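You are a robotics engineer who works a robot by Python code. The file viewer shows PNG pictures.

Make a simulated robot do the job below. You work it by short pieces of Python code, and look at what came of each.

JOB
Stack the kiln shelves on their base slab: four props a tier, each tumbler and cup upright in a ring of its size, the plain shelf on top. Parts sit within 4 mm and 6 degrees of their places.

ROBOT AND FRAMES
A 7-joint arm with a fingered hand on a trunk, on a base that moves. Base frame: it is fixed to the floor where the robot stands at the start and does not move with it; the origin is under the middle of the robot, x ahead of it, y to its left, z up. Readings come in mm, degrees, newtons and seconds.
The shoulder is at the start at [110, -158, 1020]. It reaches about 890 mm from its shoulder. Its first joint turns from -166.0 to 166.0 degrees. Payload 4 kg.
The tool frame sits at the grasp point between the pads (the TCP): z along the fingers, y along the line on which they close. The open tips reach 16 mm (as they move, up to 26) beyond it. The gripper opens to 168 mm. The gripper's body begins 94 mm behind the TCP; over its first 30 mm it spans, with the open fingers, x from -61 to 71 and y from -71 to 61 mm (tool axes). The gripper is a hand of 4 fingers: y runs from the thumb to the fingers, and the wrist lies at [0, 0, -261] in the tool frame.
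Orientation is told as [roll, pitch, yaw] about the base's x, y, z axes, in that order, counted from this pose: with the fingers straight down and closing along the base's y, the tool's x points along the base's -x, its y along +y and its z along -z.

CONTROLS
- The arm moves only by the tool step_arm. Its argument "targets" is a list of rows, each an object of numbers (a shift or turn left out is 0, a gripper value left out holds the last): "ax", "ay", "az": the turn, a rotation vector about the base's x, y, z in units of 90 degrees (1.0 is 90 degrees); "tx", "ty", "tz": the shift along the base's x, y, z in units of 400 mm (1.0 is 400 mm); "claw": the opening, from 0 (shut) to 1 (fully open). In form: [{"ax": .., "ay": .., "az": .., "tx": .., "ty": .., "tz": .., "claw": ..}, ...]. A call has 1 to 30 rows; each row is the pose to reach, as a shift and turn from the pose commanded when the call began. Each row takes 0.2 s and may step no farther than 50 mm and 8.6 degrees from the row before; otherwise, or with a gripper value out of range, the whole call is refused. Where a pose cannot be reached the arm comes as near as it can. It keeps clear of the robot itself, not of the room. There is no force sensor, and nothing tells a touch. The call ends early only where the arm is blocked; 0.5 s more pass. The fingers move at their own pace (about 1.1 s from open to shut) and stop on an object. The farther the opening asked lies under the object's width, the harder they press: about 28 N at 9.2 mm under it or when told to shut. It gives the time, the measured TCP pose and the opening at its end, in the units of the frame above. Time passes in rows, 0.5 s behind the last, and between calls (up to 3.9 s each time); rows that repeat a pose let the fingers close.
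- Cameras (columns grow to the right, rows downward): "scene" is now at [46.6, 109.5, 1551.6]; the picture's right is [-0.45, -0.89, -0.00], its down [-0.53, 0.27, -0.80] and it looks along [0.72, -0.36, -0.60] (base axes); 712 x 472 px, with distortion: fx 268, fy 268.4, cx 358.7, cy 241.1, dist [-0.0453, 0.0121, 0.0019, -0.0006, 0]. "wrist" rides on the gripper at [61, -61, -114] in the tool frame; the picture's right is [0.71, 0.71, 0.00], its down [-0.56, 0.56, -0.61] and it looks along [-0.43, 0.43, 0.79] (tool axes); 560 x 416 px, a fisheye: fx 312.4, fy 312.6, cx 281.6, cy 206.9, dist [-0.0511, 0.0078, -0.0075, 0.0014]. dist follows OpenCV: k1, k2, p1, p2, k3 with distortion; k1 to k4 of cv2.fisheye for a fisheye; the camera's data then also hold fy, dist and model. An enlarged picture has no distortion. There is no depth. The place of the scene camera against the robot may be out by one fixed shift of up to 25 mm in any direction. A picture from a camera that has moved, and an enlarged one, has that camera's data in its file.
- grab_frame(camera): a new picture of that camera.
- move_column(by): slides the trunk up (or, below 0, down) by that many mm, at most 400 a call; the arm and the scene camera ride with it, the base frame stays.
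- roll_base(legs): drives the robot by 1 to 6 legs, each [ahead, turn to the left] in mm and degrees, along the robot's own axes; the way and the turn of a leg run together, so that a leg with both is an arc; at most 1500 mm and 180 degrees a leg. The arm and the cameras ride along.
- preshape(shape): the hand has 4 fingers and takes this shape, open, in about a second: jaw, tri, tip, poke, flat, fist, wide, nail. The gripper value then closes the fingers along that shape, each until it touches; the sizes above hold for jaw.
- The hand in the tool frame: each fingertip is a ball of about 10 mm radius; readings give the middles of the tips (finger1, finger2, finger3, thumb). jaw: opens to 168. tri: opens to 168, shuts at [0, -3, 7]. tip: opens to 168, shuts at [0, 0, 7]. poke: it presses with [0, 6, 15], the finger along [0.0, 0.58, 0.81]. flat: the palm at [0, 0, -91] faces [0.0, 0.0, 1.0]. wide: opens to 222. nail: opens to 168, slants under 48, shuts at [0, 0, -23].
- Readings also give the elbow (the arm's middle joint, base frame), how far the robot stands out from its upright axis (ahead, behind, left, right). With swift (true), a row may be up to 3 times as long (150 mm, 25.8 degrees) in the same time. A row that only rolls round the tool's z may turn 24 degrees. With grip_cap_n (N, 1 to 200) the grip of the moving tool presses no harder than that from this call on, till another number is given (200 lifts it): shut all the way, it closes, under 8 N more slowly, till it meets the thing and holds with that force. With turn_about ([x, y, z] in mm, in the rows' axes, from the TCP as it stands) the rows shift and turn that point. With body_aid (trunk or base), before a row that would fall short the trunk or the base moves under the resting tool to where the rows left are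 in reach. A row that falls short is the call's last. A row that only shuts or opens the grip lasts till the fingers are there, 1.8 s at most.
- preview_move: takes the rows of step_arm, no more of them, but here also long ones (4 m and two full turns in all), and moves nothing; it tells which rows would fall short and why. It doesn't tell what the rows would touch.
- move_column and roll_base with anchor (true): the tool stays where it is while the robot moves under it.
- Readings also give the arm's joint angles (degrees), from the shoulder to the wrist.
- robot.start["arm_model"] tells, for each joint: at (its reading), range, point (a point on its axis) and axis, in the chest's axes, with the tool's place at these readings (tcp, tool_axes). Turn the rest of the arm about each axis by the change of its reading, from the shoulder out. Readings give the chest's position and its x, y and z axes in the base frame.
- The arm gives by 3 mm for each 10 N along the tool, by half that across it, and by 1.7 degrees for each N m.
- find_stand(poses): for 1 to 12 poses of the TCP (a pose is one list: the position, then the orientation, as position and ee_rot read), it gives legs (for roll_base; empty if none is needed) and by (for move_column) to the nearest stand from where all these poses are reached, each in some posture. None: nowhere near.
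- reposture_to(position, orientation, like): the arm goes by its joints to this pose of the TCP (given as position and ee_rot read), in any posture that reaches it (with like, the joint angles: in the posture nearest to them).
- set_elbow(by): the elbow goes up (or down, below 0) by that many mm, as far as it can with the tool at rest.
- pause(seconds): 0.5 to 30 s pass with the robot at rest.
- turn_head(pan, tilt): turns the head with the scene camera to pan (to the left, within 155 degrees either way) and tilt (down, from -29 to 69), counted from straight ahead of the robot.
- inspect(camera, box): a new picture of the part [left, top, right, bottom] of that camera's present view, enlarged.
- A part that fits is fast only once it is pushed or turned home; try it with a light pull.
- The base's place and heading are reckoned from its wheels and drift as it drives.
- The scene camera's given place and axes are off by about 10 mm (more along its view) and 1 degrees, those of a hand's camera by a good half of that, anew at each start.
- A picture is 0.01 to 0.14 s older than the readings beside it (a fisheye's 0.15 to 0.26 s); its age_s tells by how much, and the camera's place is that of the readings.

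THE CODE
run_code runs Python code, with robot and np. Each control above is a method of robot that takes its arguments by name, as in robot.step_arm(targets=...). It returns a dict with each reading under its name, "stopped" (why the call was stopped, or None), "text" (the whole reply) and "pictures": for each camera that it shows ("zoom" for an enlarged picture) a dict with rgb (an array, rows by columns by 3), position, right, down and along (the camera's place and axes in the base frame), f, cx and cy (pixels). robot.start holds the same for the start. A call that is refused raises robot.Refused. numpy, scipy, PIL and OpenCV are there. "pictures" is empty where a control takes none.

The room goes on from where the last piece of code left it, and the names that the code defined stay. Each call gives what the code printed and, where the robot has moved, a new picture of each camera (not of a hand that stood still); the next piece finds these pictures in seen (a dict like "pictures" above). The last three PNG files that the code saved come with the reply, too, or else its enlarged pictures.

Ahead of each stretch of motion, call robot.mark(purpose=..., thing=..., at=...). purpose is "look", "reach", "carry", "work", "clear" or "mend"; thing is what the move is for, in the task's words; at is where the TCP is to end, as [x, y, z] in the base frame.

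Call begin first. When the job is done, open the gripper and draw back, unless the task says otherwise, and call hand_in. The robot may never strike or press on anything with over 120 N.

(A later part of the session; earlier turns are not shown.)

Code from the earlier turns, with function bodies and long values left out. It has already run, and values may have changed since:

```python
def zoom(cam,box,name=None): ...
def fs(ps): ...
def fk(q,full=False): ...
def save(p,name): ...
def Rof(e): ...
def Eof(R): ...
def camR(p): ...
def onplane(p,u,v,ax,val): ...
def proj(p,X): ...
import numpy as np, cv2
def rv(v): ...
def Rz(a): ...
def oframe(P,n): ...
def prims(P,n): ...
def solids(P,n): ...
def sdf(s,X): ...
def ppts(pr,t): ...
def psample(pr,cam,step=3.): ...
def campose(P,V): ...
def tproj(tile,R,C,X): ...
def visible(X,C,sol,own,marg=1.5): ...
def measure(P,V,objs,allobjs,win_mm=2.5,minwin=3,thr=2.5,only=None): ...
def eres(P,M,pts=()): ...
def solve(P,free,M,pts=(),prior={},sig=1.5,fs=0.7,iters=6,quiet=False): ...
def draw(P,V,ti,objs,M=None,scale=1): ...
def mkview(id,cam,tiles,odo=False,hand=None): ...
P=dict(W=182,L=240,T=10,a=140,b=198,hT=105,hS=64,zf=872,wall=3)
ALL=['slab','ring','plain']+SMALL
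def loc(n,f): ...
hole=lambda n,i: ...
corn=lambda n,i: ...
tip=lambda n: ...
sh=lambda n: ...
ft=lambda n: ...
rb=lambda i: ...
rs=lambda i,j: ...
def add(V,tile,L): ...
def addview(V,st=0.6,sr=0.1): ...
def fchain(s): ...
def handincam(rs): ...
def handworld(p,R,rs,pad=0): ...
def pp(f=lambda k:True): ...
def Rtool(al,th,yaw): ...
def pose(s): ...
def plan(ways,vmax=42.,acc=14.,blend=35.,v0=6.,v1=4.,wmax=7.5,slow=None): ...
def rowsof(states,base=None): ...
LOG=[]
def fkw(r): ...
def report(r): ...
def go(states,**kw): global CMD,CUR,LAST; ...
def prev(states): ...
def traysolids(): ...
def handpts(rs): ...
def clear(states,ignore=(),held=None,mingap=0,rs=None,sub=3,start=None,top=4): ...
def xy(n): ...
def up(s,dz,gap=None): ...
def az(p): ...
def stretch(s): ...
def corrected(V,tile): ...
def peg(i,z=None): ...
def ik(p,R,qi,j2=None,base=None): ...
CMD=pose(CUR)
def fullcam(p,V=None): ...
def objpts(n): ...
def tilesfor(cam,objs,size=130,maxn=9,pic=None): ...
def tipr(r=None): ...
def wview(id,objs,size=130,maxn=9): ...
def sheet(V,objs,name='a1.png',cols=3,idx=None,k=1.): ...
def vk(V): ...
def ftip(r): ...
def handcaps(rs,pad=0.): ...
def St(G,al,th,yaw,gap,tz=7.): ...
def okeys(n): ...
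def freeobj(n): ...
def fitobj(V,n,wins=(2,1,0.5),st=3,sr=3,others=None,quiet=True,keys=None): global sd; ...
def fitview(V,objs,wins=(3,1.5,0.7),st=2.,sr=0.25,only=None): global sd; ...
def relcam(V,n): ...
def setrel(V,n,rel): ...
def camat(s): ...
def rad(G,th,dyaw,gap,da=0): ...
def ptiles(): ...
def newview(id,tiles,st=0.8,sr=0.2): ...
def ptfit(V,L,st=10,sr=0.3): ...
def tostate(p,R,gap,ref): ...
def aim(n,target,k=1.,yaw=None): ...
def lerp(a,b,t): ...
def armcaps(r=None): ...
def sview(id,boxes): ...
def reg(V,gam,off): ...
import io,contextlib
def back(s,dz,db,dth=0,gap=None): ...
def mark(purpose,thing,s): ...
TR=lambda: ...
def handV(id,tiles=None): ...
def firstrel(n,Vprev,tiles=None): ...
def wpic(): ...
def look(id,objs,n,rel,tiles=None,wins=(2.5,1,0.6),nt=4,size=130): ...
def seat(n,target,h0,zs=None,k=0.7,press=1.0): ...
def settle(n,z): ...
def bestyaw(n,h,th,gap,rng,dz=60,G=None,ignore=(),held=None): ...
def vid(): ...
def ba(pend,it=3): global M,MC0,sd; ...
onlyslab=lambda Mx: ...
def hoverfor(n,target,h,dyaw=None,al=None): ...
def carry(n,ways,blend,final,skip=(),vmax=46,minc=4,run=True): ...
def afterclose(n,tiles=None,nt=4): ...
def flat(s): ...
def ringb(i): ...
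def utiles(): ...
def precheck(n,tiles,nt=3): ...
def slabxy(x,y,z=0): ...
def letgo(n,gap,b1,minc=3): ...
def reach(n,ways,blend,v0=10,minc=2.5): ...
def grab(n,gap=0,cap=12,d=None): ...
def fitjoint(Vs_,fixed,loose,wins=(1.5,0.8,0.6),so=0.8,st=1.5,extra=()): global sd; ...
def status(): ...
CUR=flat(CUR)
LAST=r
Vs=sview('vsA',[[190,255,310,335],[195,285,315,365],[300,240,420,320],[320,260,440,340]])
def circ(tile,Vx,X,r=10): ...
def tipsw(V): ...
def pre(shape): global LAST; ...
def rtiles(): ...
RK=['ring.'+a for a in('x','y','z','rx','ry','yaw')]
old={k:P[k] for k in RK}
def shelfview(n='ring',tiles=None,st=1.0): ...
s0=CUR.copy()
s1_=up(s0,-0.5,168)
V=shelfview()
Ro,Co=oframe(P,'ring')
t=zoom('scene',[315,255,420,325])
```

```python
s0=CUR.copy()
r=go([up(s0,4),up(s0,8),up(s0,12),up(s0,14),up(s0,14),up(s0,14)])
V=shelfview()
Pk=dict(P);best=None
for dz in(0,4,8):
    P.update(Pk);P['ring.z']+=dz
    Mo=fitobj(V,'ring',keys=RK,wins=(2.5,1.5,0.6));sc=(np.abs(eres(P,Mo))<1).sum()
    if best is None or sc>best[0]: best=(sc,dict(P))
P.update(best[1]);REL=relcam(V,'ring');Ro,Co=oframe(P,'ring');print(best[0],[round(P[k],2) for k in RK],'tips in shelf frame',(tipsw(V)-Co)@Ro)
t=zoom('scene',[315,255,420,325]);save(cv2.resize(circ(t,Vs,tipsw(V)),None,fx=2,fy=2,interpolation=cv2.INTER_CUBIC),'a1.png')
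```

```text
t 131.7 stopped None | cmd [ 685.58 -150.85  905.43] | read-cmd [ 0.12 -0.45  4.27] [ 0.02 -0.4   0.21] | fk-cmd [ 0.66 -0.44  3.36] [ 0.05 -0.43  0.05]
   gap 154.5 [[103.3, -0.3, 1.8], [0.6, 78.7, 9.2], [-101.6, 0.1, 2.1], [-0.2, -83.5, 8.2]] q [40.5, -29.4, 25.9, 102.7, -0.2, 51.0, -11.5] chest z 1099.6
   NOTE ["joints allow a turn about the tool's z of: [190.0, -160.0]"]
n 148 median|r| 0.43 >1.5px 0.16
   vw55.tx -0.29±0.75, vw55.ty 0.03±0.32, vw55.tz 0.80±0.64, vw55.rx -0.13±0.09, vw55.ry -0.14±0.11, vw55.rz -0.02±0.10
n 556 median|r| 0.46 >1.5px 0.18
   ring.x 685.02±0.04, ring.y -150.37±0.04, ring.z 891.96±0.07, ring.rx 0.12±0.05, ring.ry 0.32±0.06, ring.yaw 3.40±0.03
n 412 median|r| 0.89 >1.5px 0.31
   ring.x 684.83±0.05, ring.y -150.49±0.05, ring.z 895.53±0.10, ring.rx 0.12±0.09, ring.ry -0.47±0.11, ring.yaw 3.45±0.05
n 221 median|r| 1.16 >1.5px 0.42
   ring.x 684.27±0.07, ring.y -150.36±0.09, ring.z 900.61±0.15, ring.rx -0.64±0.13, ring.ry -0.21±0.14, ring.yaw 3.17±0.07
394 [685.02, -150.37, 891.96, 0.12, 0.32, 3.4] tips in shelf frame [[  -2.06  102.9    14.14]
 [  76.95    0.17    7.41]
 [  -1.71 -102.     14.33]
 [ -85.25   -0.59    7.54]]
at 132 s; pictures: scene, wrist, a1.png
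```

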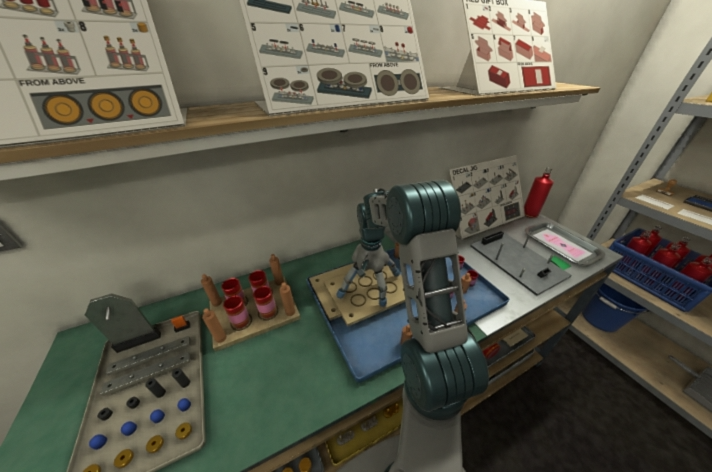

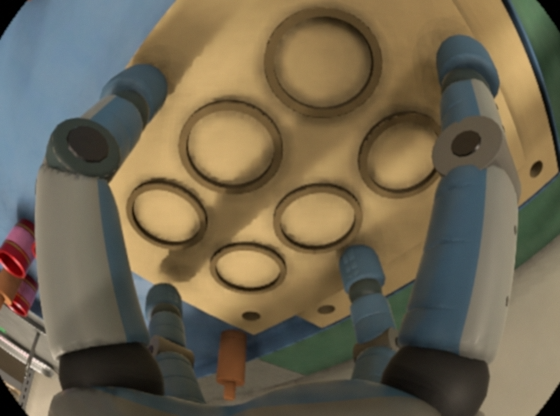

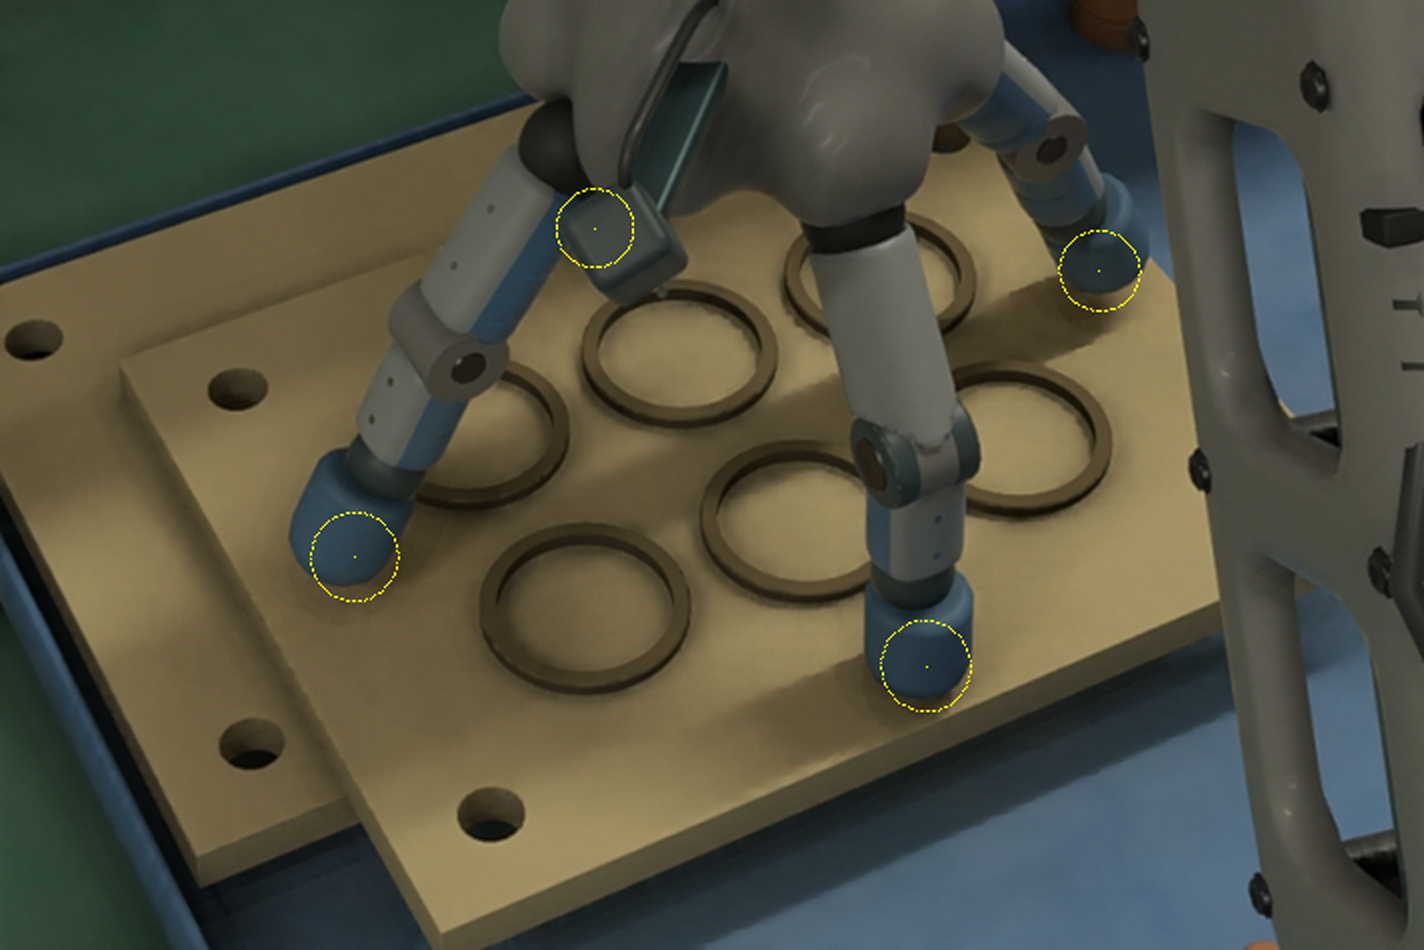

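```python
P.update({k:old[k] for k in RK})
NOCLAW=[False]
_rowsof=rowsof
def rowsof(states,base=None):
    rows=_rowsof(states,base)
    if NOCLAW[0]:
        for r_ in rows: r_.pop('claw')
    return rows
NOCLAW[0]=True
robot.mark(purpose='mend',thing='ringed shelf',at=pose(s0)[0].round(1).tolist())
pre('wide')
s1_=up(s0,0.3,168)
go([up(s1_,8),up(s1_,3),s1_,s1_])
pre('tip')
r=go([up(s1_,3),up(s1_,7),up(s1_,10),up(s1_,10),up(s1_,10)])
def findshelf(V,n,dzs):
    global REL
    K=[n+'.'+a for a in('x','y','z','rx','ry','yaw')];Pk=dict(P);best=None
    for dz in dzs:
        P.update(Pk);P[n+'.z']+=dz
        with contextlib.redirect_stdout(io.StringIO()): Mo=fitobj(V,n,keys=K,wins=(2.5,1.5,0.6))
        sc=(np.abs(eres(P,Mo))<1).sum()
        if best is None or sc>best[0]: best=(sc,dict(P))
    P.update(best[1]);REL=relcam(V,n);Ro,Co=oframe(P,n);print(best[0],[round(P[k],2) for k in K],'tips in shelf frame',(tipsw(V)-Co)@Ro)
V=shelfview();findshelf(V,'ring',(0,3,6,9))
t=zoom('scene',[315,255,420,325]);save(cv2.resize(circ(t,Vs,tipsw(V)),None,fx=2,fy=2,interpolation=cv2.INTER_CUBIC),'a1.png')
```

```text
t 132.6 stopped None | cmd [ 685.58 -150.85  905.43] | read-cmd [-0.38  0.35  0.87] [0.09 0.11 0.21] | fk-cmd [ 0.42 -0.72  0.34] [ 0.07  0.11 -0.02]
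   gap 221.3 [[122.9, 0.9, -10.9], [-0.2, 120.3, -10.4], [-121.6, 0.6, -11.2], [0.5, -121.3, -11.6]] q [40.4, -29.3, 26.5, 102.4, -0.1, 51.2, -11.5] chest z 1099.8
[] wide
t 133.6 stopped None | cmd [ 685.58 -150.85  891.73] | read-cmd [ 0.72 -0.45 -0.73] [0.09 0.11 0.21] | fk-cmd [ 0.91  0.2  -0.23] [0.08 0.11 0.18]
   gap 221.5 [[120.8, -0.3, -10.9], [-0.4, 121.7, -10.2], [-121.5, -0.5, -10.9], [0.2, -121.8, -11.7]] q [40.3, -29.3, 28.2, 103.0, -0.1, 48.9, -11.6] chest z 1099.8
   NOTE ["joints allow a turn about the tool's z of: [190.0, -160.0]"]
t 134.5 stopped None | cmd [ 685.58 -150.85  891.73] | read-cmd [-1.18 -0.85  1.57] [0.09 0.21 0.21] | fk-cmd [-0.18 -0.04  1.24] [0.03 0.29 0.1 ]
   gap 168.1 [[123.1, 0.0, -11.4], [-0.6, 103.8, 1.8], [-124.7, -0.2, -12.9], [-0.5, -102.7, 1.6]] q [40.3, -29.3, 28.1, 102.9, 0.0, 49.3, -11.6] chest z 1099.9
[] tip
t 136.1 stopped None | cmd [ 685.58 -150.85  901.73] | read-cmd [ 1.22 -0.85  7.27] [ 0.01 -0.2   0.21] | fk-cmd [ 1.36 -1.68  7.39] [-0.05 -0.25 -0.09]
   gap 166.5 [[124.2, 0.2, -13.1], [0.3, 85.0, 9.6], [-124.7, -0.2, -12.9], [0.5, -85.8, 9.4]] q [40.2, -29.0, 26.3, 102.1, 0.0, 51.4, -11.6] chest z 1099.8
   NOTE ["joints allow a turn about the tool's z of: [190.0, -160.0]"]
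Traceback (most recent call last):
  File "code84", line 15, in <module>
    r=go([up(s1_,3),up(s1_,7),up(s1_,10),up(s1_,10),up(s1_,10)])
RuntimeError: fell short: t: 136.1
position: [686.8, -151.7, 909.0]
ee_rot: [0.2, 0.0, -86.4]
finger_gap: 166.5
shape: tip
fingertips: [[124.2, 0.2, -13.1], [0.3, 85.0, 9.6], [-124.7, -0.2, -12.9], [0.5, -85.8, 9.4]]
joint angles: [40.2, -29.0, 26.3, 102.1, 0.0, 51.4, -11.6]
elbow: [441.2, -114.6, 1319.4]
joints allow a turn about the tool's z of: [190.0, -160.0]
trunk travel left (down, up): [-584.0, 6.0]
robot x, y, heading: [99.5, 0.5, 3.3]
stands out: [670.0, 259.0, 267.0, 321.0]
chest position: [102.8, 2.2, 1099.8]
chest axes: [[0.9987, 0.0506, 0.001], [-0.0506, 0.9987, -0.0003], [-0.001, 0.0003, 1.0]]
head pan, tilt: [-26.6, 36.7]
at 136 s; pictures: scene, wrist
```

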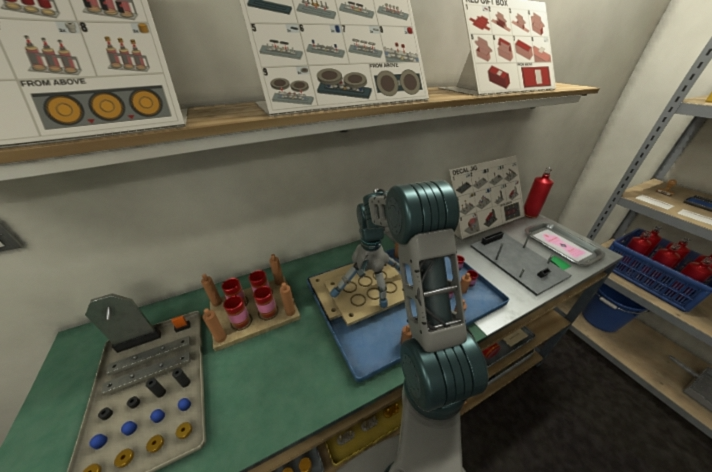

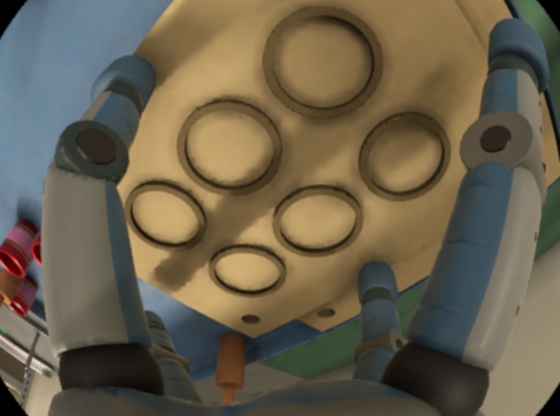

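```python
import inspect as _i
r1=robot.grab_frame(camera='scene'); r2=robot.grab_frame(camera='wrist')
from PIL import Image
Image.fromarray(r1['pictures']['scene']['rgb']).resize((1424,944),Image.LANCZOS).save('s.png')
Image.fromarray(r2['pictures']['wrist']['rgb']).resize((1120,832),Image.LANCZOS).save('w.png')
print(robot.start['text'])
```

```text
t: 0.0
position: [325.5, -356.3, 1138.7]
ee_rot: [0.0, 0.1, 0.0]
finger_gap: 167.8
shape: jaw
fingertips: [[94.2, -0.3, 7.2], [0.6, 93.2, 6.2], [-93.2, -0.3, 6.7], [0.1, -93.5, 6.7]]
joint angles: [72.4, -21.0, -3.9, 93.9, -37.8, 90.0, -103.6]
elbow: [120.4, -174.6, 1366.5]
trunk travel left (down, up): [-584.0, 6.0]
robot x, y, heading: [3.0, 0.6, 0.2]
stands out: [431.0, 255.0, 267.0, 460.0]
chest position: [0.2, -0.1, 1099.5]
chest axes: [[1.0, 0.0, 0.0], [0.0, 1.0, 0.0001], [0.0, -0.0001, 1.0]]
head pan, tilt: [-26.6, 36.7]
at 136 s; pictures: s.png, w.png
```

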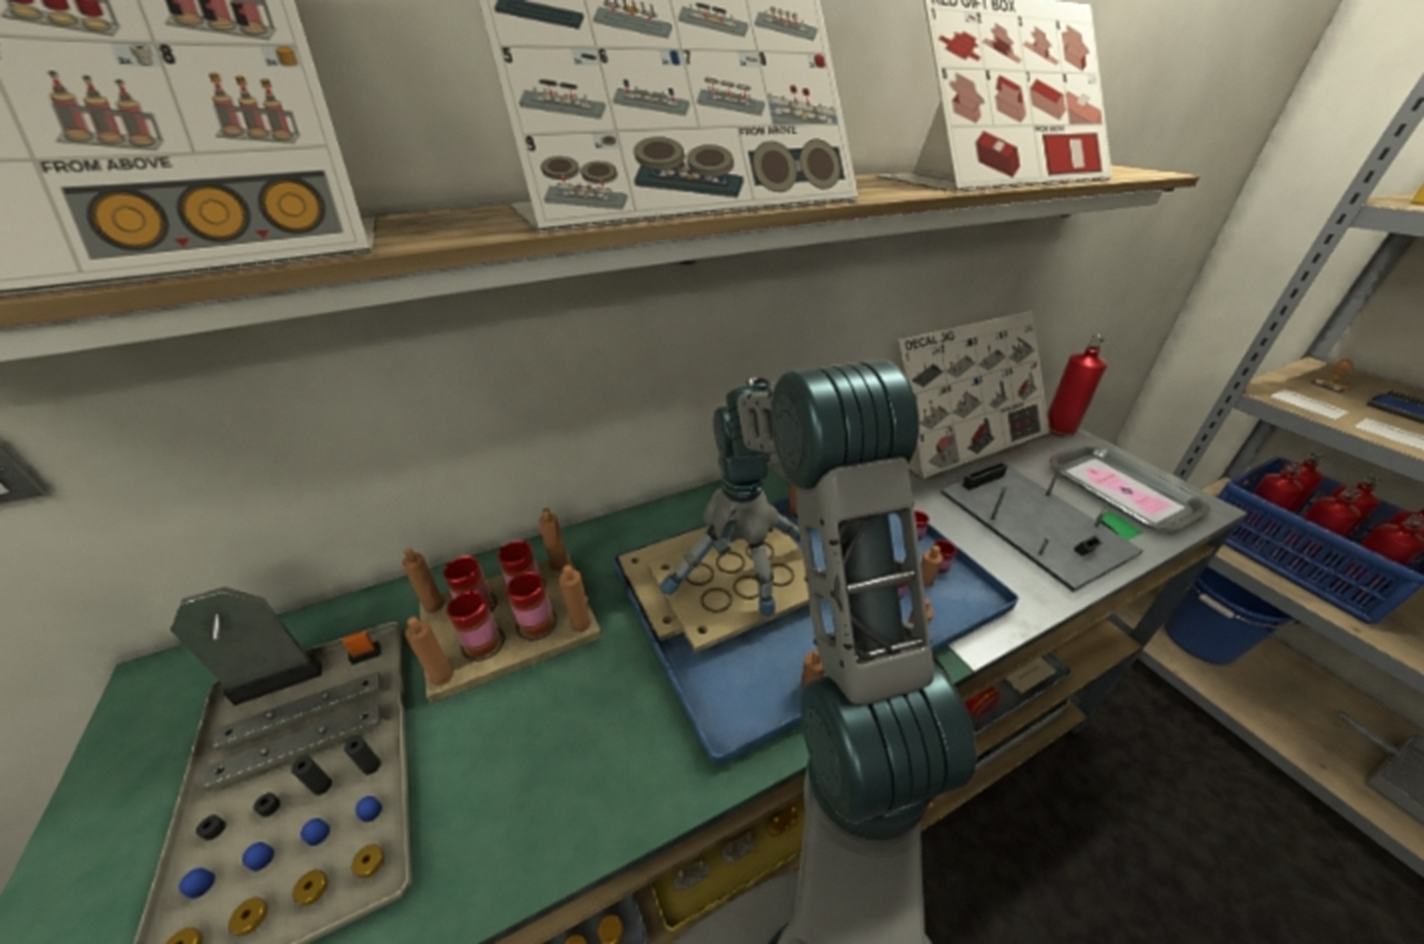

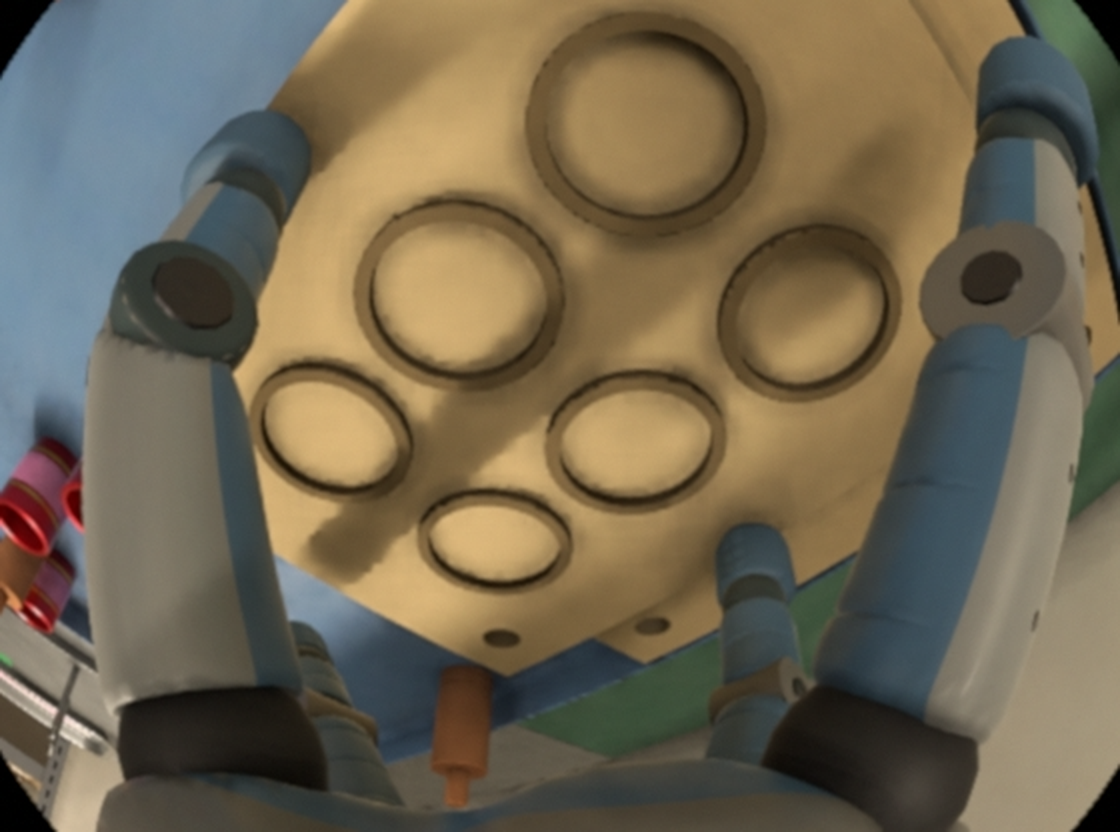

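```python
def zz(cam,box,fn):
    r=robot.inspect(camera=cam,box=box); p=r['pictures']['zoom']; im=Image.fromarray(p['rgb']); 
    im=im.resize((im.width*3//2,im.height*3//2),Image.LANCZOS); im.save(fn); return p
z1=zz('scene',[315,240,420,315],'z1.png')
z2=zz('wrist',[40,40,200,200],'z2.png')
z3=zz('wrist',[320,240,440,400],'z3.png')
print(z1['rgb'].shape,z1['f'],z2['rgb'].shape)
```

```text
(475, 712, 3) 1690.7 (560, 560, 3)
at 136 s; pictures: z1.png, z2.png, z3.png
```

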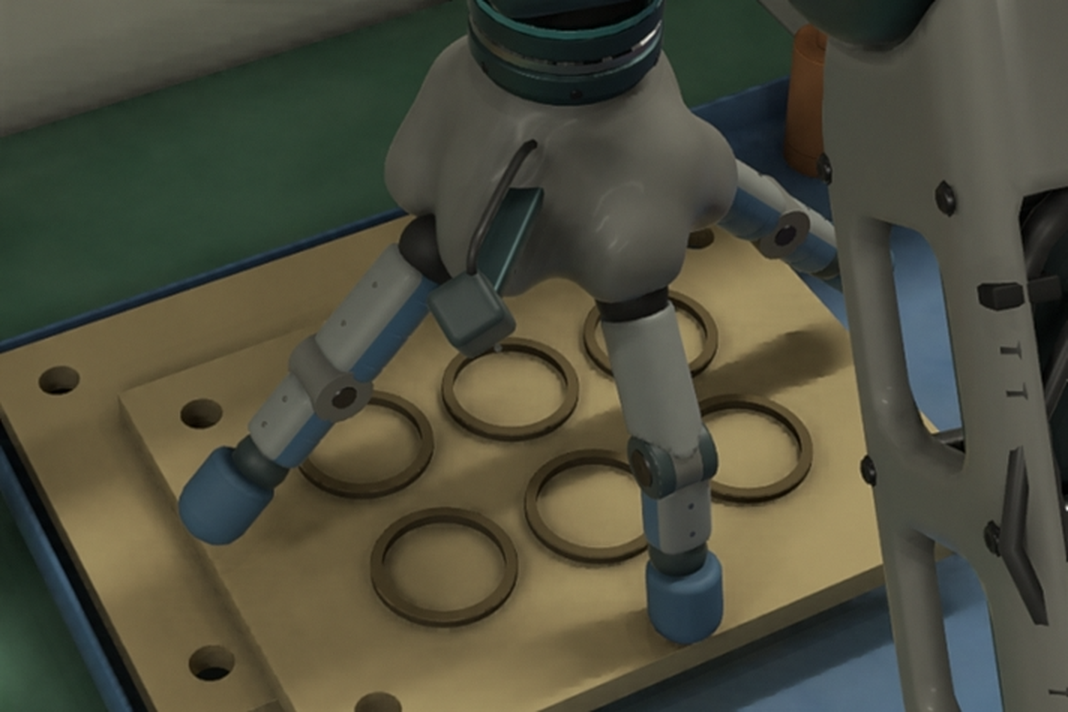

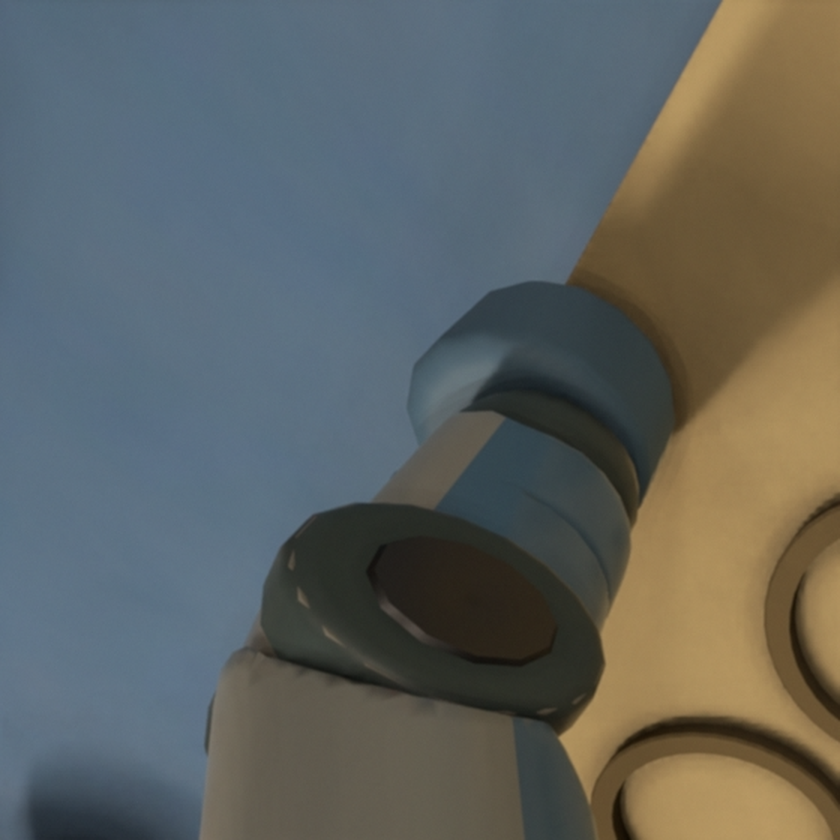

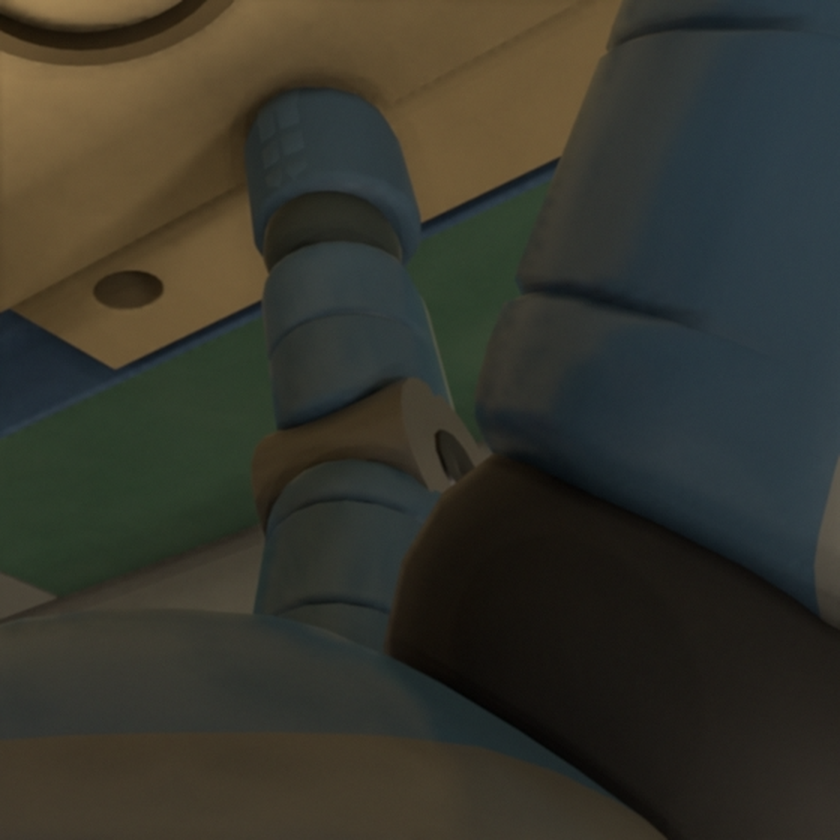

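```python
print({k:round(float(P[k]),2) for k in ['W','L','T','a','b','hT','hS','zf','wall','prop.r','tum.r','tum.h','cup.r','rs.ro','rs.ri','slab.t']})
last=None
for c,r in LOG:
    ft=np.array(r['fingertips']); rr=np.hypot(ft[:,0],ft[:,1])
    key=(r['shape'],round(r['finger_gap']/3))
    if key!=last:
        print(r['t'],r['shape'],r['finger_gap'],rr.round(1),ft[:,2].round(1), np.round(c[:3],1), r['position'])
    last=key
```

```text
{'W': 190.0, 'L': 250.0, 'T': 11.65, 'a': 144.0, 'b': 204.0, 'hT': 105.16, 'hS': 60.38, 'zf': 855.48, 'wall': 3.34, 'prop.r': 15.0, 'tum.r': 26.17, 'tum.h': 87.9, 'cup.r': 19.17, 'rs.ro': 24.11, 'rs.ri': 20.42, 'slab.t': 18.24}
3.1 jaw 167.8 [94.2 93.2 93.2 93.5] [7.2 6.2 6.7 6.7] [ 513.5 -529.3 1042.2] [511.2, -526.2, 1057.0]
5.0 jaw 53.5 [38.  37.7 38.3 36.9] [7.1 6.7 6.7 7.1] [ 509.  -529.4  942.7] [506.4, -526.4, 956.7]
6.9 jaw 26.2 [22.  22.9 22.2 21.2] [6.1 6.2 5.8 5.8] [ 507.8 -527.6  950.4] [506.6, -526.5, 956.3]
12.6 jaw 25.3 [22.  22.  22.2 21.2] [6.1 6.6 5.8 5.8] [847.5 318.2 987.3] [845.7, 317.7, 994.2]
18.4 jaw 54.2 [37.2 36.4 37.2 37. ] [6.9 7.5 7.  6.9] [ 831.   316.8 1020.9] [829.5, 316.8, 1026.6]
22.8 jaw 48.8 [33.7 33.5 32.7 33.8] [5.8 7.  7.1 7.6] [ 722.9 -311.   942.6] [721.2, -311.6, 949.2]
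24.3 jaw 25.4 [22.5 22.4 23.6 22.3] [5.9 7.2 6.9 6. ] [ 722.9 -311.   942.6] [721.2, -311.5, 949.3]
28.2 jaw 26.0 [21.  22.4 22.8 21.3] [6.2 7.2 7.9 6. ] [852.1 118.2 975.1] [852.7, 118.5, 982.3]
32.3 jaw 53.9 [35.1 36.2 34.9 35.7] [6.9 6.9 7.2 5.8] [ 847.1  115.7 1015.9] [845.2, 114.9, 1022.0]
35.5 jaw 48.6 [33.6 33.9 33.6 34.8] [6.7 5.8 5.5 7.2] [ 530.7 -155.8  942.6] [530.4, -155.4, 950.4]
37.0 jaw 25.7 [22.1 25.  22.  19.1] [6.2 5.8 6.  6.3] [ 530.7 -155.8  942.6] [530.5, -155.5, 950.5]
41.1 jaw 24.7 [21.  25.  22.  19.1] [5.5 5.8 6.  6.3] [696.7 313.6 975.4] [696.4, 313.9, 980.8]
45.2 jaw 53.5 [36.3 37.  36.  35.8] [8.1 6.9 6.1 7. ] [ 695.   310.8 1015.6] [695.5, 311.2, 1022.5]
49.6 jaw 48.8 [34.1 34.  34.  33.8] [7.  6.9 6.4 7.4] [ 551.7 -318.2  941.5] [550.2, -319.6, 948.0]
51.4 jaw 24.0 [22.3 24.  21.8 19.6] [6.1 6.7 5.7 7.4] [ 551.7 -318.2  941.5] [550.4, -319.6, 948.0]
58.9 jaw 51.4 [34.8 35.8 36.1 35.3] [5.7 7.1 6.9 7. ] [ 707.5  108.3 1014.4] [707.8, 108.2, 1022.2]
62.7 jaw 68.0 [43.7 42.7 43.7 44.2] [7.4 7.4 7.  6.3] [ 748.1 -376.2  927.5] [749.2, -376.3, 933.3]
65.4 jaw 0.1 [12.7  9.  12.8  8. ] [8.7 9.1 9.2 8.3] [ 748.1 -376.2  927.5] [748.9, -376.3, 933.8]
67.9 jaw 68.1 [44.5 43.6 44.3 43.7] [6.5 7.2 7.3 7.7] [ 724.  -310.6  927.5] [722.7, -310.3, 933.1]
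69.5 jaw 50.3 [30.9 31.9 33.2 32.4] [6.  6.  5.6 5.7] [ 724.  -310.6  927.5] [724.2, -310.2, 933.7]
77.2 jaw 63.2 [41.3 41.5 42.4 40.3] [7.8 7.5 6.7 6.7] [ 808.6  257.  1015.3] [808.6, 257.2, 1022.1]
81.8 jaw 66.2 [43.2 42.9 43.1 42.8] [7.7 7.6 7.3 7.6] [ 507.4 -432.5  927.5] [506.0, -432.4, 936.0]
83.4 jaw 49.3 [31.4 32.  31.8 32.4] [5.2 6.1 6.3 6.5] [ 507.4 -432.5  927.5] [506.0, -432.4, 935.8]
92.1 jaw 63.4 [41.6 40.9 41.9 42.5] [7.6 6.5 5.8 7. ] [ 812.3  176.8 1017.1] [811.1, 177.5, 1025.2]
95.8 jaw 65.9 [42.3 42.9 42.9 42.9] [7.6 6.3 6.8 7.3] [ 480.8 -229.9  927.5] [479.5, -228.7, 935.4]
97.0 jaw 47.4 [31.  34.9 33.2 32.1] [6.3 6.1 6.3 5.7] [ 480.8 -229.9  927.5] [479.7, -228.6, 935.1]
105.5 jaw 68.4 [43.3 43.4 42.7 43.3] [5.4 6.  5.4 5.3] [ 731.6  254.2 1016.2] [731.5, 253.4, 1023.7]
109.6 jaw 53.5 [31.9 30.9 32.  31.6] [5.3 5.  5.  5.4] [500.9 -71.7 927.5] [501.1, -72.2, 934.5]
116.3 jaw 63.7 [42.5 40.8 42.1 42. ] [6.7 6.3 6.9 7. ] [ 738.1  171.8 1016.9] [737.6, 170.8, 1024.3]
119.0 jaw 167.8 [93.2 93.  93.3 93.1] [7.3 7.7 7.8 7. ] [ 684.8 -150.2  924.9] [685.2, -150.5, 931.9]
119.9 wide 221.4 [121.4 120.9 120.8 120.9] [-11.2 -10.9 -11.4 -10.8] [ 684.8 -150.2  924.9] [685.2, -150.3, 932.0]
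122.4 tip 168.0 [122.1 103.8 123.3 103.4] [-11.2   1.8 -11.6   1.8] [ 685.3 -150.8  884.9] [684.3, -151.8, 891.6]
126.3 tip 166.2 [113.9 100.8 114.3  99. ] [-5.8  3.4 -5.1  4. ] [ 685.3 -150.8  892.9] [684.4, -149.3, 901.8]
127.2 wide 221.0 [120.6 120.8 119.2 121. ] [-11.1 -11.2  -9.8 -10.8] [ 685.3 -150.8  892.9] [686.1, -150.1, 900.2]
129.0 tip 167.8 [124.3 104.3 123.6 102.3] [-12.9   2.5 -12.6   1.8] [ 685.6 -150.8  884.4] [683.6, -150.6, 892.6]
131.7 tip 154.5 [103.3  78.7 101.6  83.5] [1.8 9.2 2.1 8.2] [ 685.6 -150.8  898.4] [685.7, -151.3, 909.7]
132.6 wide 221.3 [122.9 120.3 121.6 121.3] [-10.9 -10.4 -11.2 -11.6] [ 685.6 -150.8  898.4] [685.2, -150.5, 906.3]
134.5 tip 168.1 [123.1 103.8 124.7 102.7] [-11.4   1.8 -12.9   1.6] [ 685.6 -150.8  884.7] [684.4, -151.7, 893.3]
at 136 s; pictures: none, as the robot has not moved
```

```python
print(CUR, CMD)
for al in (0,90,-90):
    p,R=pose(St([685,-170,888],al,8,-86.6,168,2)); print(al,p.round(1),'ztool',R[:,2].round(3),'x',R[:,0].round(3),'y',R[:,1].round(3))
import dis,io
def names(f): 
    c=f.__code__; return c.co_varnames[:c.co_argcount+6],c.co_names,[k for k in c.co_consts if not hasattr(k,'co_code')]
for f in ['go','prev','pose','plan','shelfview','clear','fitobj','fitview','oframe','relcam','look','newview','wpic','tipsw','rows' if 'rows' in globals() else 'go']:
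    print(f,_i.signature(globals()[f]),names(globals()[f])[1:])
```

```text
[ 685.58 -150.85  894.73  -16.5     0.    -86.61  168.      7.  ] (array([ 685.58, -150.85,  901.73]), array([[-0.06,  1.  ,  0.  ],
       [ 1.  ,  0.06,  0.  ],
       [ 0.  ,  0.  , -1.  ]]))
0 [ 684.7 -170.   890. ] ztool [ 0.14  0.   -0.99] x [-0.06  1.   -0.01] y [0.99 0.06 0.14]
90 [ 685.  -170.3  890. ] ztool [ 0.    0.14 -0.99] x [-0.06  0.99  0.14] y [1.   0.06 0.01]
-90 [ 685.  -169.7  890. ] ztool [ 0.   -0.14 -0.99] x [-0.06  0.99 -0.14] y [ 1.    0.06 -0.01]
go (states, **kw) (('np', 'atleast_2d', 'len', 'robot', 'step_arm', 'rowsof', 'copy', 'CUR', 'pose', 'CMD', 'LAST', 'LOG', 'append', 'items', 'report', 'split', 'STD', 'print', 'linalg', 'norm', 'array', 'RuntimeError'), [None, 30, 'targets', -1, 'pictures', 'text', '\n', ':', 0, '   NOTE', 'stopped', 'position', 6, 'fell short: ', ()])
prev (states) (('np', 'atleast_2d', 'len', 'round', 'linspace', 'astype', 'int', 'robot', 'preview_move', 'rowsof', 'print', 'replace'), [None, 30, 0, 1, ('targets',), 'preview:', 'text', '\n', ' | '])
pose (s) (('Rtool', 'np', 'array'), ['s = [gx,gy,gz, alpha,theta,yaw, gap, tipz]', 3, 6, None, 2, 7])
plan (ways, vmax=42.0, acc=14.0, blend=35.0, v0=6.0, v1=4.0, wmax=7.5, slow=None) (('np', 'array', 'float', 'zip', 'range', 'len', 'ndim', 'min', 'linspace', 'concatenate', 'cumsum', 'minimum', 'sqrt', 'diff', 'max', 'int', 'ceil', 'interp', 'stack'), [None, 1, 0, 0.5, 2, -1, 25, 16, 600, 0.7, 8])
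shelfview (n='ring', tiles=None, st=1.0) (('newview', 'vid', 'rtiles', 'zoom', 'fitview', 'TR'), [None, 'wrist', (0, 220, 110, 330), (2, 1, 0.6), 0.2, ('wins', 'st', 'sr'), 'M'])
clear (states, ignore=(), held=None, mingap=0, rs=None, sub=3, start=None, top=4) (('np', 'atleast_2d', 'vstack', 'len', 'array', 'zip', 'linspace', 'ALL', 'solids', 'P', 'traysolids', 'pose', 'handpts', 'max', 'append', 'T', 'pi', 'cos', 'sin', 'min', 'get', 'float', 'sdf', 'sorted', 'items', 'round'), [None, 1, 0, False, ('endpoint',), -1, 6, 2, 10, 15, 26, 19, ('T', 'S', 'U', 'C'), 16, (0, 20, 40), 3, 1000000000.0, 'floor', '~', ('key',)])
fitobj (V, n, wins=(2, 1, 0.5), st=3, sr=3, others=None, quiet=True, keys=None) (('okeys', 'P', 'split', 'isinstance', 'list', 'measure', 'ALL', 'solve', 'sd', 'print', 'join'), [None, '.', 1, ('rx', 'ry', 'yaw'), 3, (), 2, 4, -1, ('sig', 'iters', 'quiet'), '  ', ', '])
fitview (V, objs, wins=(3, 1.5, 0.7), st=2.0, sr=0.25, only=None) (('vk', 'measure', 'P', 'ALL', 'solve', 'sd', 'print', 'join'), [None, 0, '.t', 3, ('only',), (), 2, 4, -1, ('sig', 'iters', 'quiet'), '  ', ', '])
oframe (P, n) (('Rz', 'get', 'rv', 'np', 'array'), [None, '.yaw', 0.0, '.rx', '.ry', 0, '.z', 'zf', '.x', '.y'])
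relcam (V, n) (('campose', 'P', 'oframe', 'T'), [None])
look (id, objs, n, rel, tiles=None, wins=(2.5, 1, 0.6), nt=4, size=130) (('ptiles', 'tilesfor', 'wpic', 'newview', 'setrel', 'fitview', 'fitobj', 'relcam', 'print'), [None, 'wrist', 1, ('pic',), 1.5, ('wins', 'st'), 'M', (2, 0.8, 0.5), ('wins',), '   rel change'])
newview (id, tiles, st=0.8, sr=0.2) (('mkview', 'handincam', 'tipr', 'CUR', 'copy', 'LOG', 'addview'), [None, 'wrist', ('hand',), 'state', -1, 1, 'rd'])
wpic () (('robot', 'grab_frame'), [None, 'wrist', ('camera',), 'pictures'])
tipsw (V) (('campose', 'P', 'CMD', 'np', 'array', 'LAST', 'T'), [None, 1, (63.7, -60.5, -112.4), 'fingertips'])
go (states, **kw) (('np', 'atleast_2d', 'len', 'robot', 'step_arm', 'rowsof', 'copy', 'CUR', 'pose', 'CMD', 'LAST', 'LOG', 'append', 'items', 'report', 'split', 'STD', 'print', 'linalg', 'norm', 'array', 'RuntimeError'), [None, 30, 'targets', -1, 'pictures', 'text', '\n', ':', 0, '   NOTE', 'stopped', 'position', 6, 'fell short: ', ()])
at 136 s; pictures: none, as the robot has not moved
```

```python
def shelfG(n,d,dep,xyz=None,yaw=None):
    yaw=P[n+'.yaw'] if yaw is None else yaw
    c=np.array([P[n+'.x'],P[n+'.y'],P[n+'.z']]) if xyz is None else np.array(xyz,float)
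    a=np.radians(yaw); ey=np.array([-np.sin(a),np.cos(a),0])
    return c-d*ey-np.array([0,0,dep])
TILT=8.;DL=23.5
yw=P['ring.yaw']
sG=St(shelfG('ring',DL,5.4),90+yw,TILT,yw-90,168,2)
print(sG)
ys=P['slab.yaw']
sP=St(shelfG('ring',DL,3.5,(P['slab.x'],P['slab.y'],988.3),ys),90+ys,TILT,ys-90,168,2)
print(sP,stretch(sG),stretch(sP))
c0=CUR.copy(); c0[3]=90+yw
prev([lerp(c0,sG,t) for t in (.25,.5,.75,1)])
prev([sG,up(sG,60),up(sG,150),up(sP,50),sP])
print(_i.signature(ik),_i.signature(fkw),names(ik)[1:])
```

```text
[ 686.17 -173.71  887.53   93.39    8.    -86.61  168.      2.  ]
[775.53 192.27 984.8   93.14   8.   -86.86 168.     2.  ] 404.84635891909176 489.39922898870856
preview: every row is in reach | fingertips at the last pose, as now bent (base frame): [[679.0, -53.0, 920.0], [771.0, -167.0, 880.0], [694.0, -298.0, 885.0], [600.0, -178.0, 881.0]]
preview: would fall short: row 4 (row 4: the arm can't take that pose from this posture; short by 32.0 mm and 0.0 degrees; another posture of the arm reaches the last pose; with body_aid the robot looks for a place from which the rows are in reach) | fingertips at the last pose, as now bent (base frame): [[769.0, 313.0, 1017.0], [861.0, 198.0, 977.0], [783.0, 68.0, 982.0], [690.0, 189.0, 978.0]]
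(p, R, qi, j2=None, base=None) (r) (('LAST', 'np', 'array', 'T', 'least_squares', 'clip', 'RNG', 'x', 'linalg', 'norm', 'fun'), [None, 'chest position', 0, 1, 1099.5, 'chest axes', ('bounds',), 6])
at 136 s; pictures: scene, wrist
```

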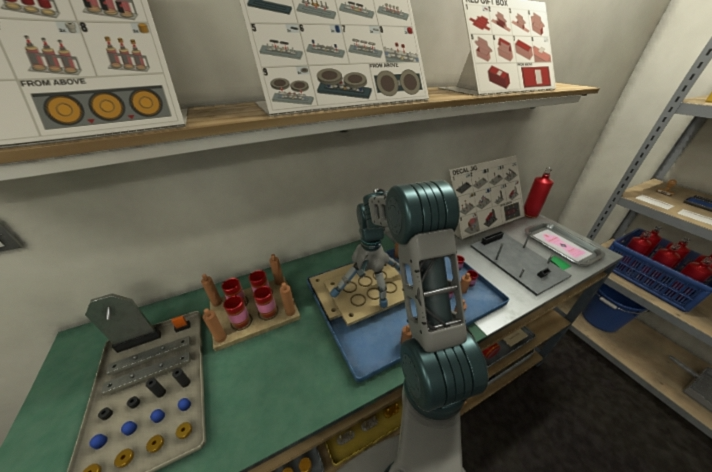

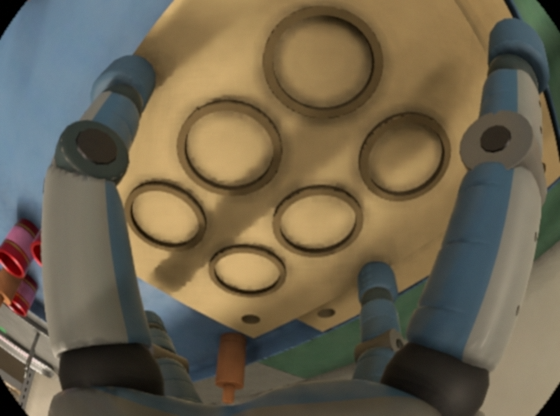

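```python
from scipy.optimize import least_squares
from scipy.spatial.transform import Rotation as Rot
AM=robot.start['arm_model']
q_at=np.array(AM['at']);PT=np.array(AM['point']);AX=np.array(AM['axis']);AX/=np.linalg.norm(AX,axis=1)[:,None];RG=np.array(AM['range'])
T0=np.array(AM['tcp']);R0=np.array(AM['tool_axes']).T
def fk2(q,cz=None):
    R=np.eye(3);t=np.zeros(3);pts=[];axs=[]
    for i in range(7):
        pts.append(R@PT[i]+t);axs.append(R@AX[i])
        Ri=Rot.from_rotvec(AX[i]*np.radians(q[i]-q_at[i])).as_matrix()
        t=t+R@(PT[i]-Ri@PT[i]);R=R@Ri
    C=np.array(LAST['chest axes']).T;c=np.array(LAST['chest position'],float)
    if cz is not None: c[2]=cz
    return C@(R@T0+t)+c, C@R@R0, np.array(pts)@C.T+c, np.array(axs)@C.T
q0=np.array(LAST['joint angles']);print(fk2(q0)[0],LAST['position'])
def ik2(p,R,qi,cz=None,fix=None,w=0.002):
    def f(q):
        pp,RR,_,_=fk2(q,cz)
        e=np.r_[pp-p,np.degrees(Rot.from_matrix(RR@R.T).as_rotvec())*5,w*(q-qi)]
        if fix is not None: e=np.r_[e,(q[fix[0]]-fix[1])*2]
        return e
    r=least_squares(f,np.clip(qi,RG[:,0]+.5,RG[:,1]-.5),bounds=(RG[:,0],RG[:,1]))
    return r.x,np.linalg.norm(r.fun[:6])
def family(s,cz=None,j5s=range(-80,81,20)):
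    p,R=pose(s);out=[]
    for j5 in j5s:
        sols=[]
        for j2 in (-50,0,50):
          for j4 in (30,90):
            qi=np.array([-20-j2*.7,j2,40,j4,j5,90,0.])
            q,e=ik2(p,R,qi,cz,(4,j5))
            if e<1 and abs(q[4]-j5)<1 and not any(np.abs(q-x).max()<3 for x in sols): sols.append(q)
        for q in sols: print('  ',q.round(0))
for nm,s in [('pick',sG),('place',sP),('place+45',up(sP,45)),('top',up(sP,72)),('top+35',up(sP,107))]:
    print(nm);family(s)
```

```text
[ 686.93 -152.52  909.12] [686.8, -151.7, 909.0]
pick
   [ 81. -64.  76.  18. -80.  82.  62.]
   [-31.  81.  74.  24. -80.  85.  29.]
   [ 89. -73.  73.  23. -60.  81.  43.]
   [-38.  87.  71.  28. -60.  84.  10.]
   [ 93. -80.  68.  33. -40.  78.  25.]
   [-42.  90.  67.  35. -40.  82.  -8.]
   [ 84. -73.  53.  61. -20.  67.   6.]
   [-38.  82.  56.  55. -20.  73. -26.]
   [-45.  82.  82.   5.  40. 100. -77.]
   [ 88. -87.  84.   2.  60.  99. -61.]
   [-39.  74.  79.  12.  60.  98. -95.]
   [ 81. -80.  81.   8.  80.  98. -81.]
   [ -31.   64.   77.   16.   80.   97. -113.]
place
   [ -0.  -5.  57.  33. -80.  82.  85.]
   [-20.  21.  56.  35. -80.  82.  78.]
   [ 16. -27.  55.  38. -60.  81.  71.]
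   [-34.  39.  52.  43. -60.  81.  55.]
   [ 19. -34.  49.  48. -40.  78.  54.]
   [-35.  38.  46.  54. -40.  77.  36.]
   [ 29. -57.  71.   7.  40. 101. -11.]
   [-51.  47.  69.  11.  40. 103. -35.]
   [ 21. -49.  66.  16.  60.  98. -31.]
   [-43.  34.  64.  21.  60.  99. -52.]
   [  5. -30.  62.  23.  80.  97. -55.]
   [-26.  11.  61.  26.  80.  98. -65.]
place+45
   [ 23. -50.  61.  17.  40. 101. -13.]
   [-44.  38.  59.  21.  40. 102. -34.]
   [ 10. -36.  55.  27.  60.  98. -34.]
   [-31.  19.  53.  30.  60.  99. -48.]
top
   [-43.  40.  66.   2.  20. 113. -15.]
   [ 16. -42.  54.  24.  40. 101. -14.]
   [-37.  29.  52.  27.  40. 102. -32.]
top+35
   [ 14. -36.  59.   7.  20. 112.   3.]
   [-36.  30.  58.   8.  20. 114. -13.]
   [ -6. -13.  44.  34.  40. 102. -21.]
   [-14.  -2.  44.  34.  40. 102. -24.]
at 136 s; pictures: none, as the robot has not moved
```

```python
def pv(states):
    states=np.atleast_2d(states)
    r=robot.preview_move(targets=rowsof(states))
    return r['text'].split('\n')[0][:230]
def tl(s,t,al=None):
    s=s.copy();s[4]=t
    if al is not None: s[3]=al
    return s
for t in (4,5,6,8):
    g=tl(sG,t);p_=tl(sP,t)
    for h in (25,35):
        mid=lerp(up(g,140),up(p_,h+10),.5)
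        print(t,h,'direct',pv([g,up(g,60),up(g,130),mid,up(p_,h),p_]))
    print(t,'via vertical, ring',pv([g,up(g,60),tl(up(g,130),0),tl(up(p_,40),0),up(p_,30),p_]))
    print(t,'via vertical, top ',pv([g,up(g,60),tl(up(g,130),0),tl(up(p_,110),0),up(p_,100),up(p_,72)]))
```

```text
4 25 direct every row is in reach
4 35 direct every row is in reach
4 via vertical, ring every row is in reach
4 via vertical, top  every row is in reach
5 25 direct every row is in reach
5 35 direct every row is in reach
5 via vertical, ring every row is in reach
5 via vertical, top  every row is in reach
6 25 direct every row is in reach
6 35 direct every row is in reach
6 via vertical, ring every row is in reach
6 via vertical, top  every row is in reach
8 25 direct every row is in reach
8 35 direct every row is in reach
8 via vertical, ring every row is in reach
8 via vertical, top  every row is in reach
at 136 s; pictures: scene, wrist
```

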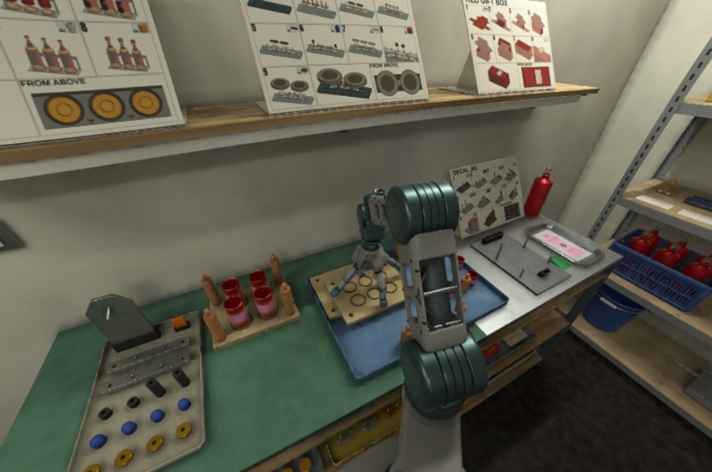

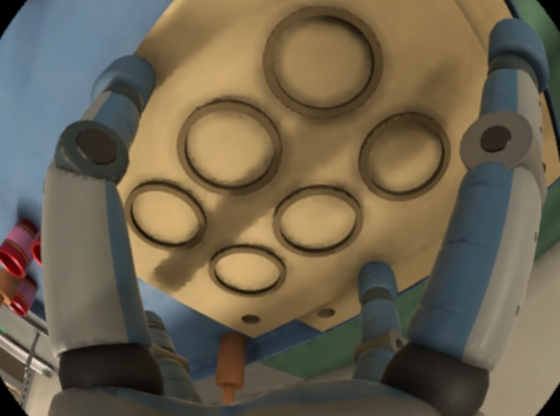

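```python
TILT=7.
sG=St(shelfG('ring',DL,5.4),90+yw,TILT,yw-90,168,2)
mark('mend','ringed kiln shelf',sG)
pre('wide')
c0=St(pose(CUR)[0]+[0,0,-2],90+yw,0,CUR[5],168,2); CUR=c0.copy()
rows=[]
for us,ud in zip((.35,.75,1,1),(.1,.35,.75,1)):
    s=lerp(c0,sG,ud); s[:2]=c0[:2]+(sG[:2]-c0[:2])*us; rows.append(s)
r=go(rows)
print(r['fingertips'],r['joint angles'])
V=shelfview('ring')
fitobj(V,'ring',keys=['ring.x','ring.y','ring.z','ring.yaw'])
print(tipsw(V))
z1=zz('scene',[305,245,425,335],'z1.png')
```

```text
t 137.0 stopped None | cmd [ 685.58 -150.85  901.73] | read-cmd [0.12 0.75 0.07] [0.09 0.11 0.11] | fk-cmd [-235.54 -182.77  231.18] [ 0.51 -0.63 89.8 ]
   gap 221.2 [[121.8, 0.1, -10.7], [0.4, 121.7, -9.7], [-119.5, 0.0, -10.0], [0.3, -119.6, -9.9]] q [40.2, -29.2, 26.9, 102.7, -0.1, 50.5, -11.6] chest z 1099.4
[] wide
t 138.1 stopped None | cmd [ 686.22 -174.56  889.51] | read-cmd [-0.92  0.16 -1.11] [0.2  0.01 0.11] | fk-cmd [-266.37 -197.23  239.5 ] [-2.79 -5.87 92.03]
   gap 221.7 [[121.8, 0.1, -10.7], [-0.4, 122.2, -12.3], [-121.9, 0.1, -11.9], [0.4, -120.4, -10.7]] q [43.3, -23.7, 32.0, 97.9, -11.0, 52.1, -11.7] chest z 1099.5
   NOTE ["joints allow a turn about the tool's z of: [200.0, -170.0]"]
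[[121.8, 0.1, -10.7], [-0.4, 122.2, -12.3], [-121.9, 0.1, -11.9], [0.4, -120.4, -10.7]] [43.3, -23.7, 32.0, 97.9, -11.0, 52.1, -11.7]
n 48 median|r| 0.41 >1.5px 0.15
   vw56.tx 0.22±0.79, vw56.ty -0.35±0.65, vw56.tz 0.89±0.73, vw56.rx -0.12±0.17, vw56.ry -0.11±0.16, vw56.rz -0.05±0.13
n 483 median|r| 1.1 >1.5px 0.37
   ring.x 686.60±0.05, ring.y -151.26±0.04, ring.z 891.97±0.08, ring.yaw 2.93±0.04
[[ 678.76  -54.95  913.84]
 [ 807.85 -168.98  900.51]
 [ 693.1  -296.55  885.33]
 [ 565.61 -182.37  899.07]]
at 138 s; pictures: scene, wrist, z1.png
```

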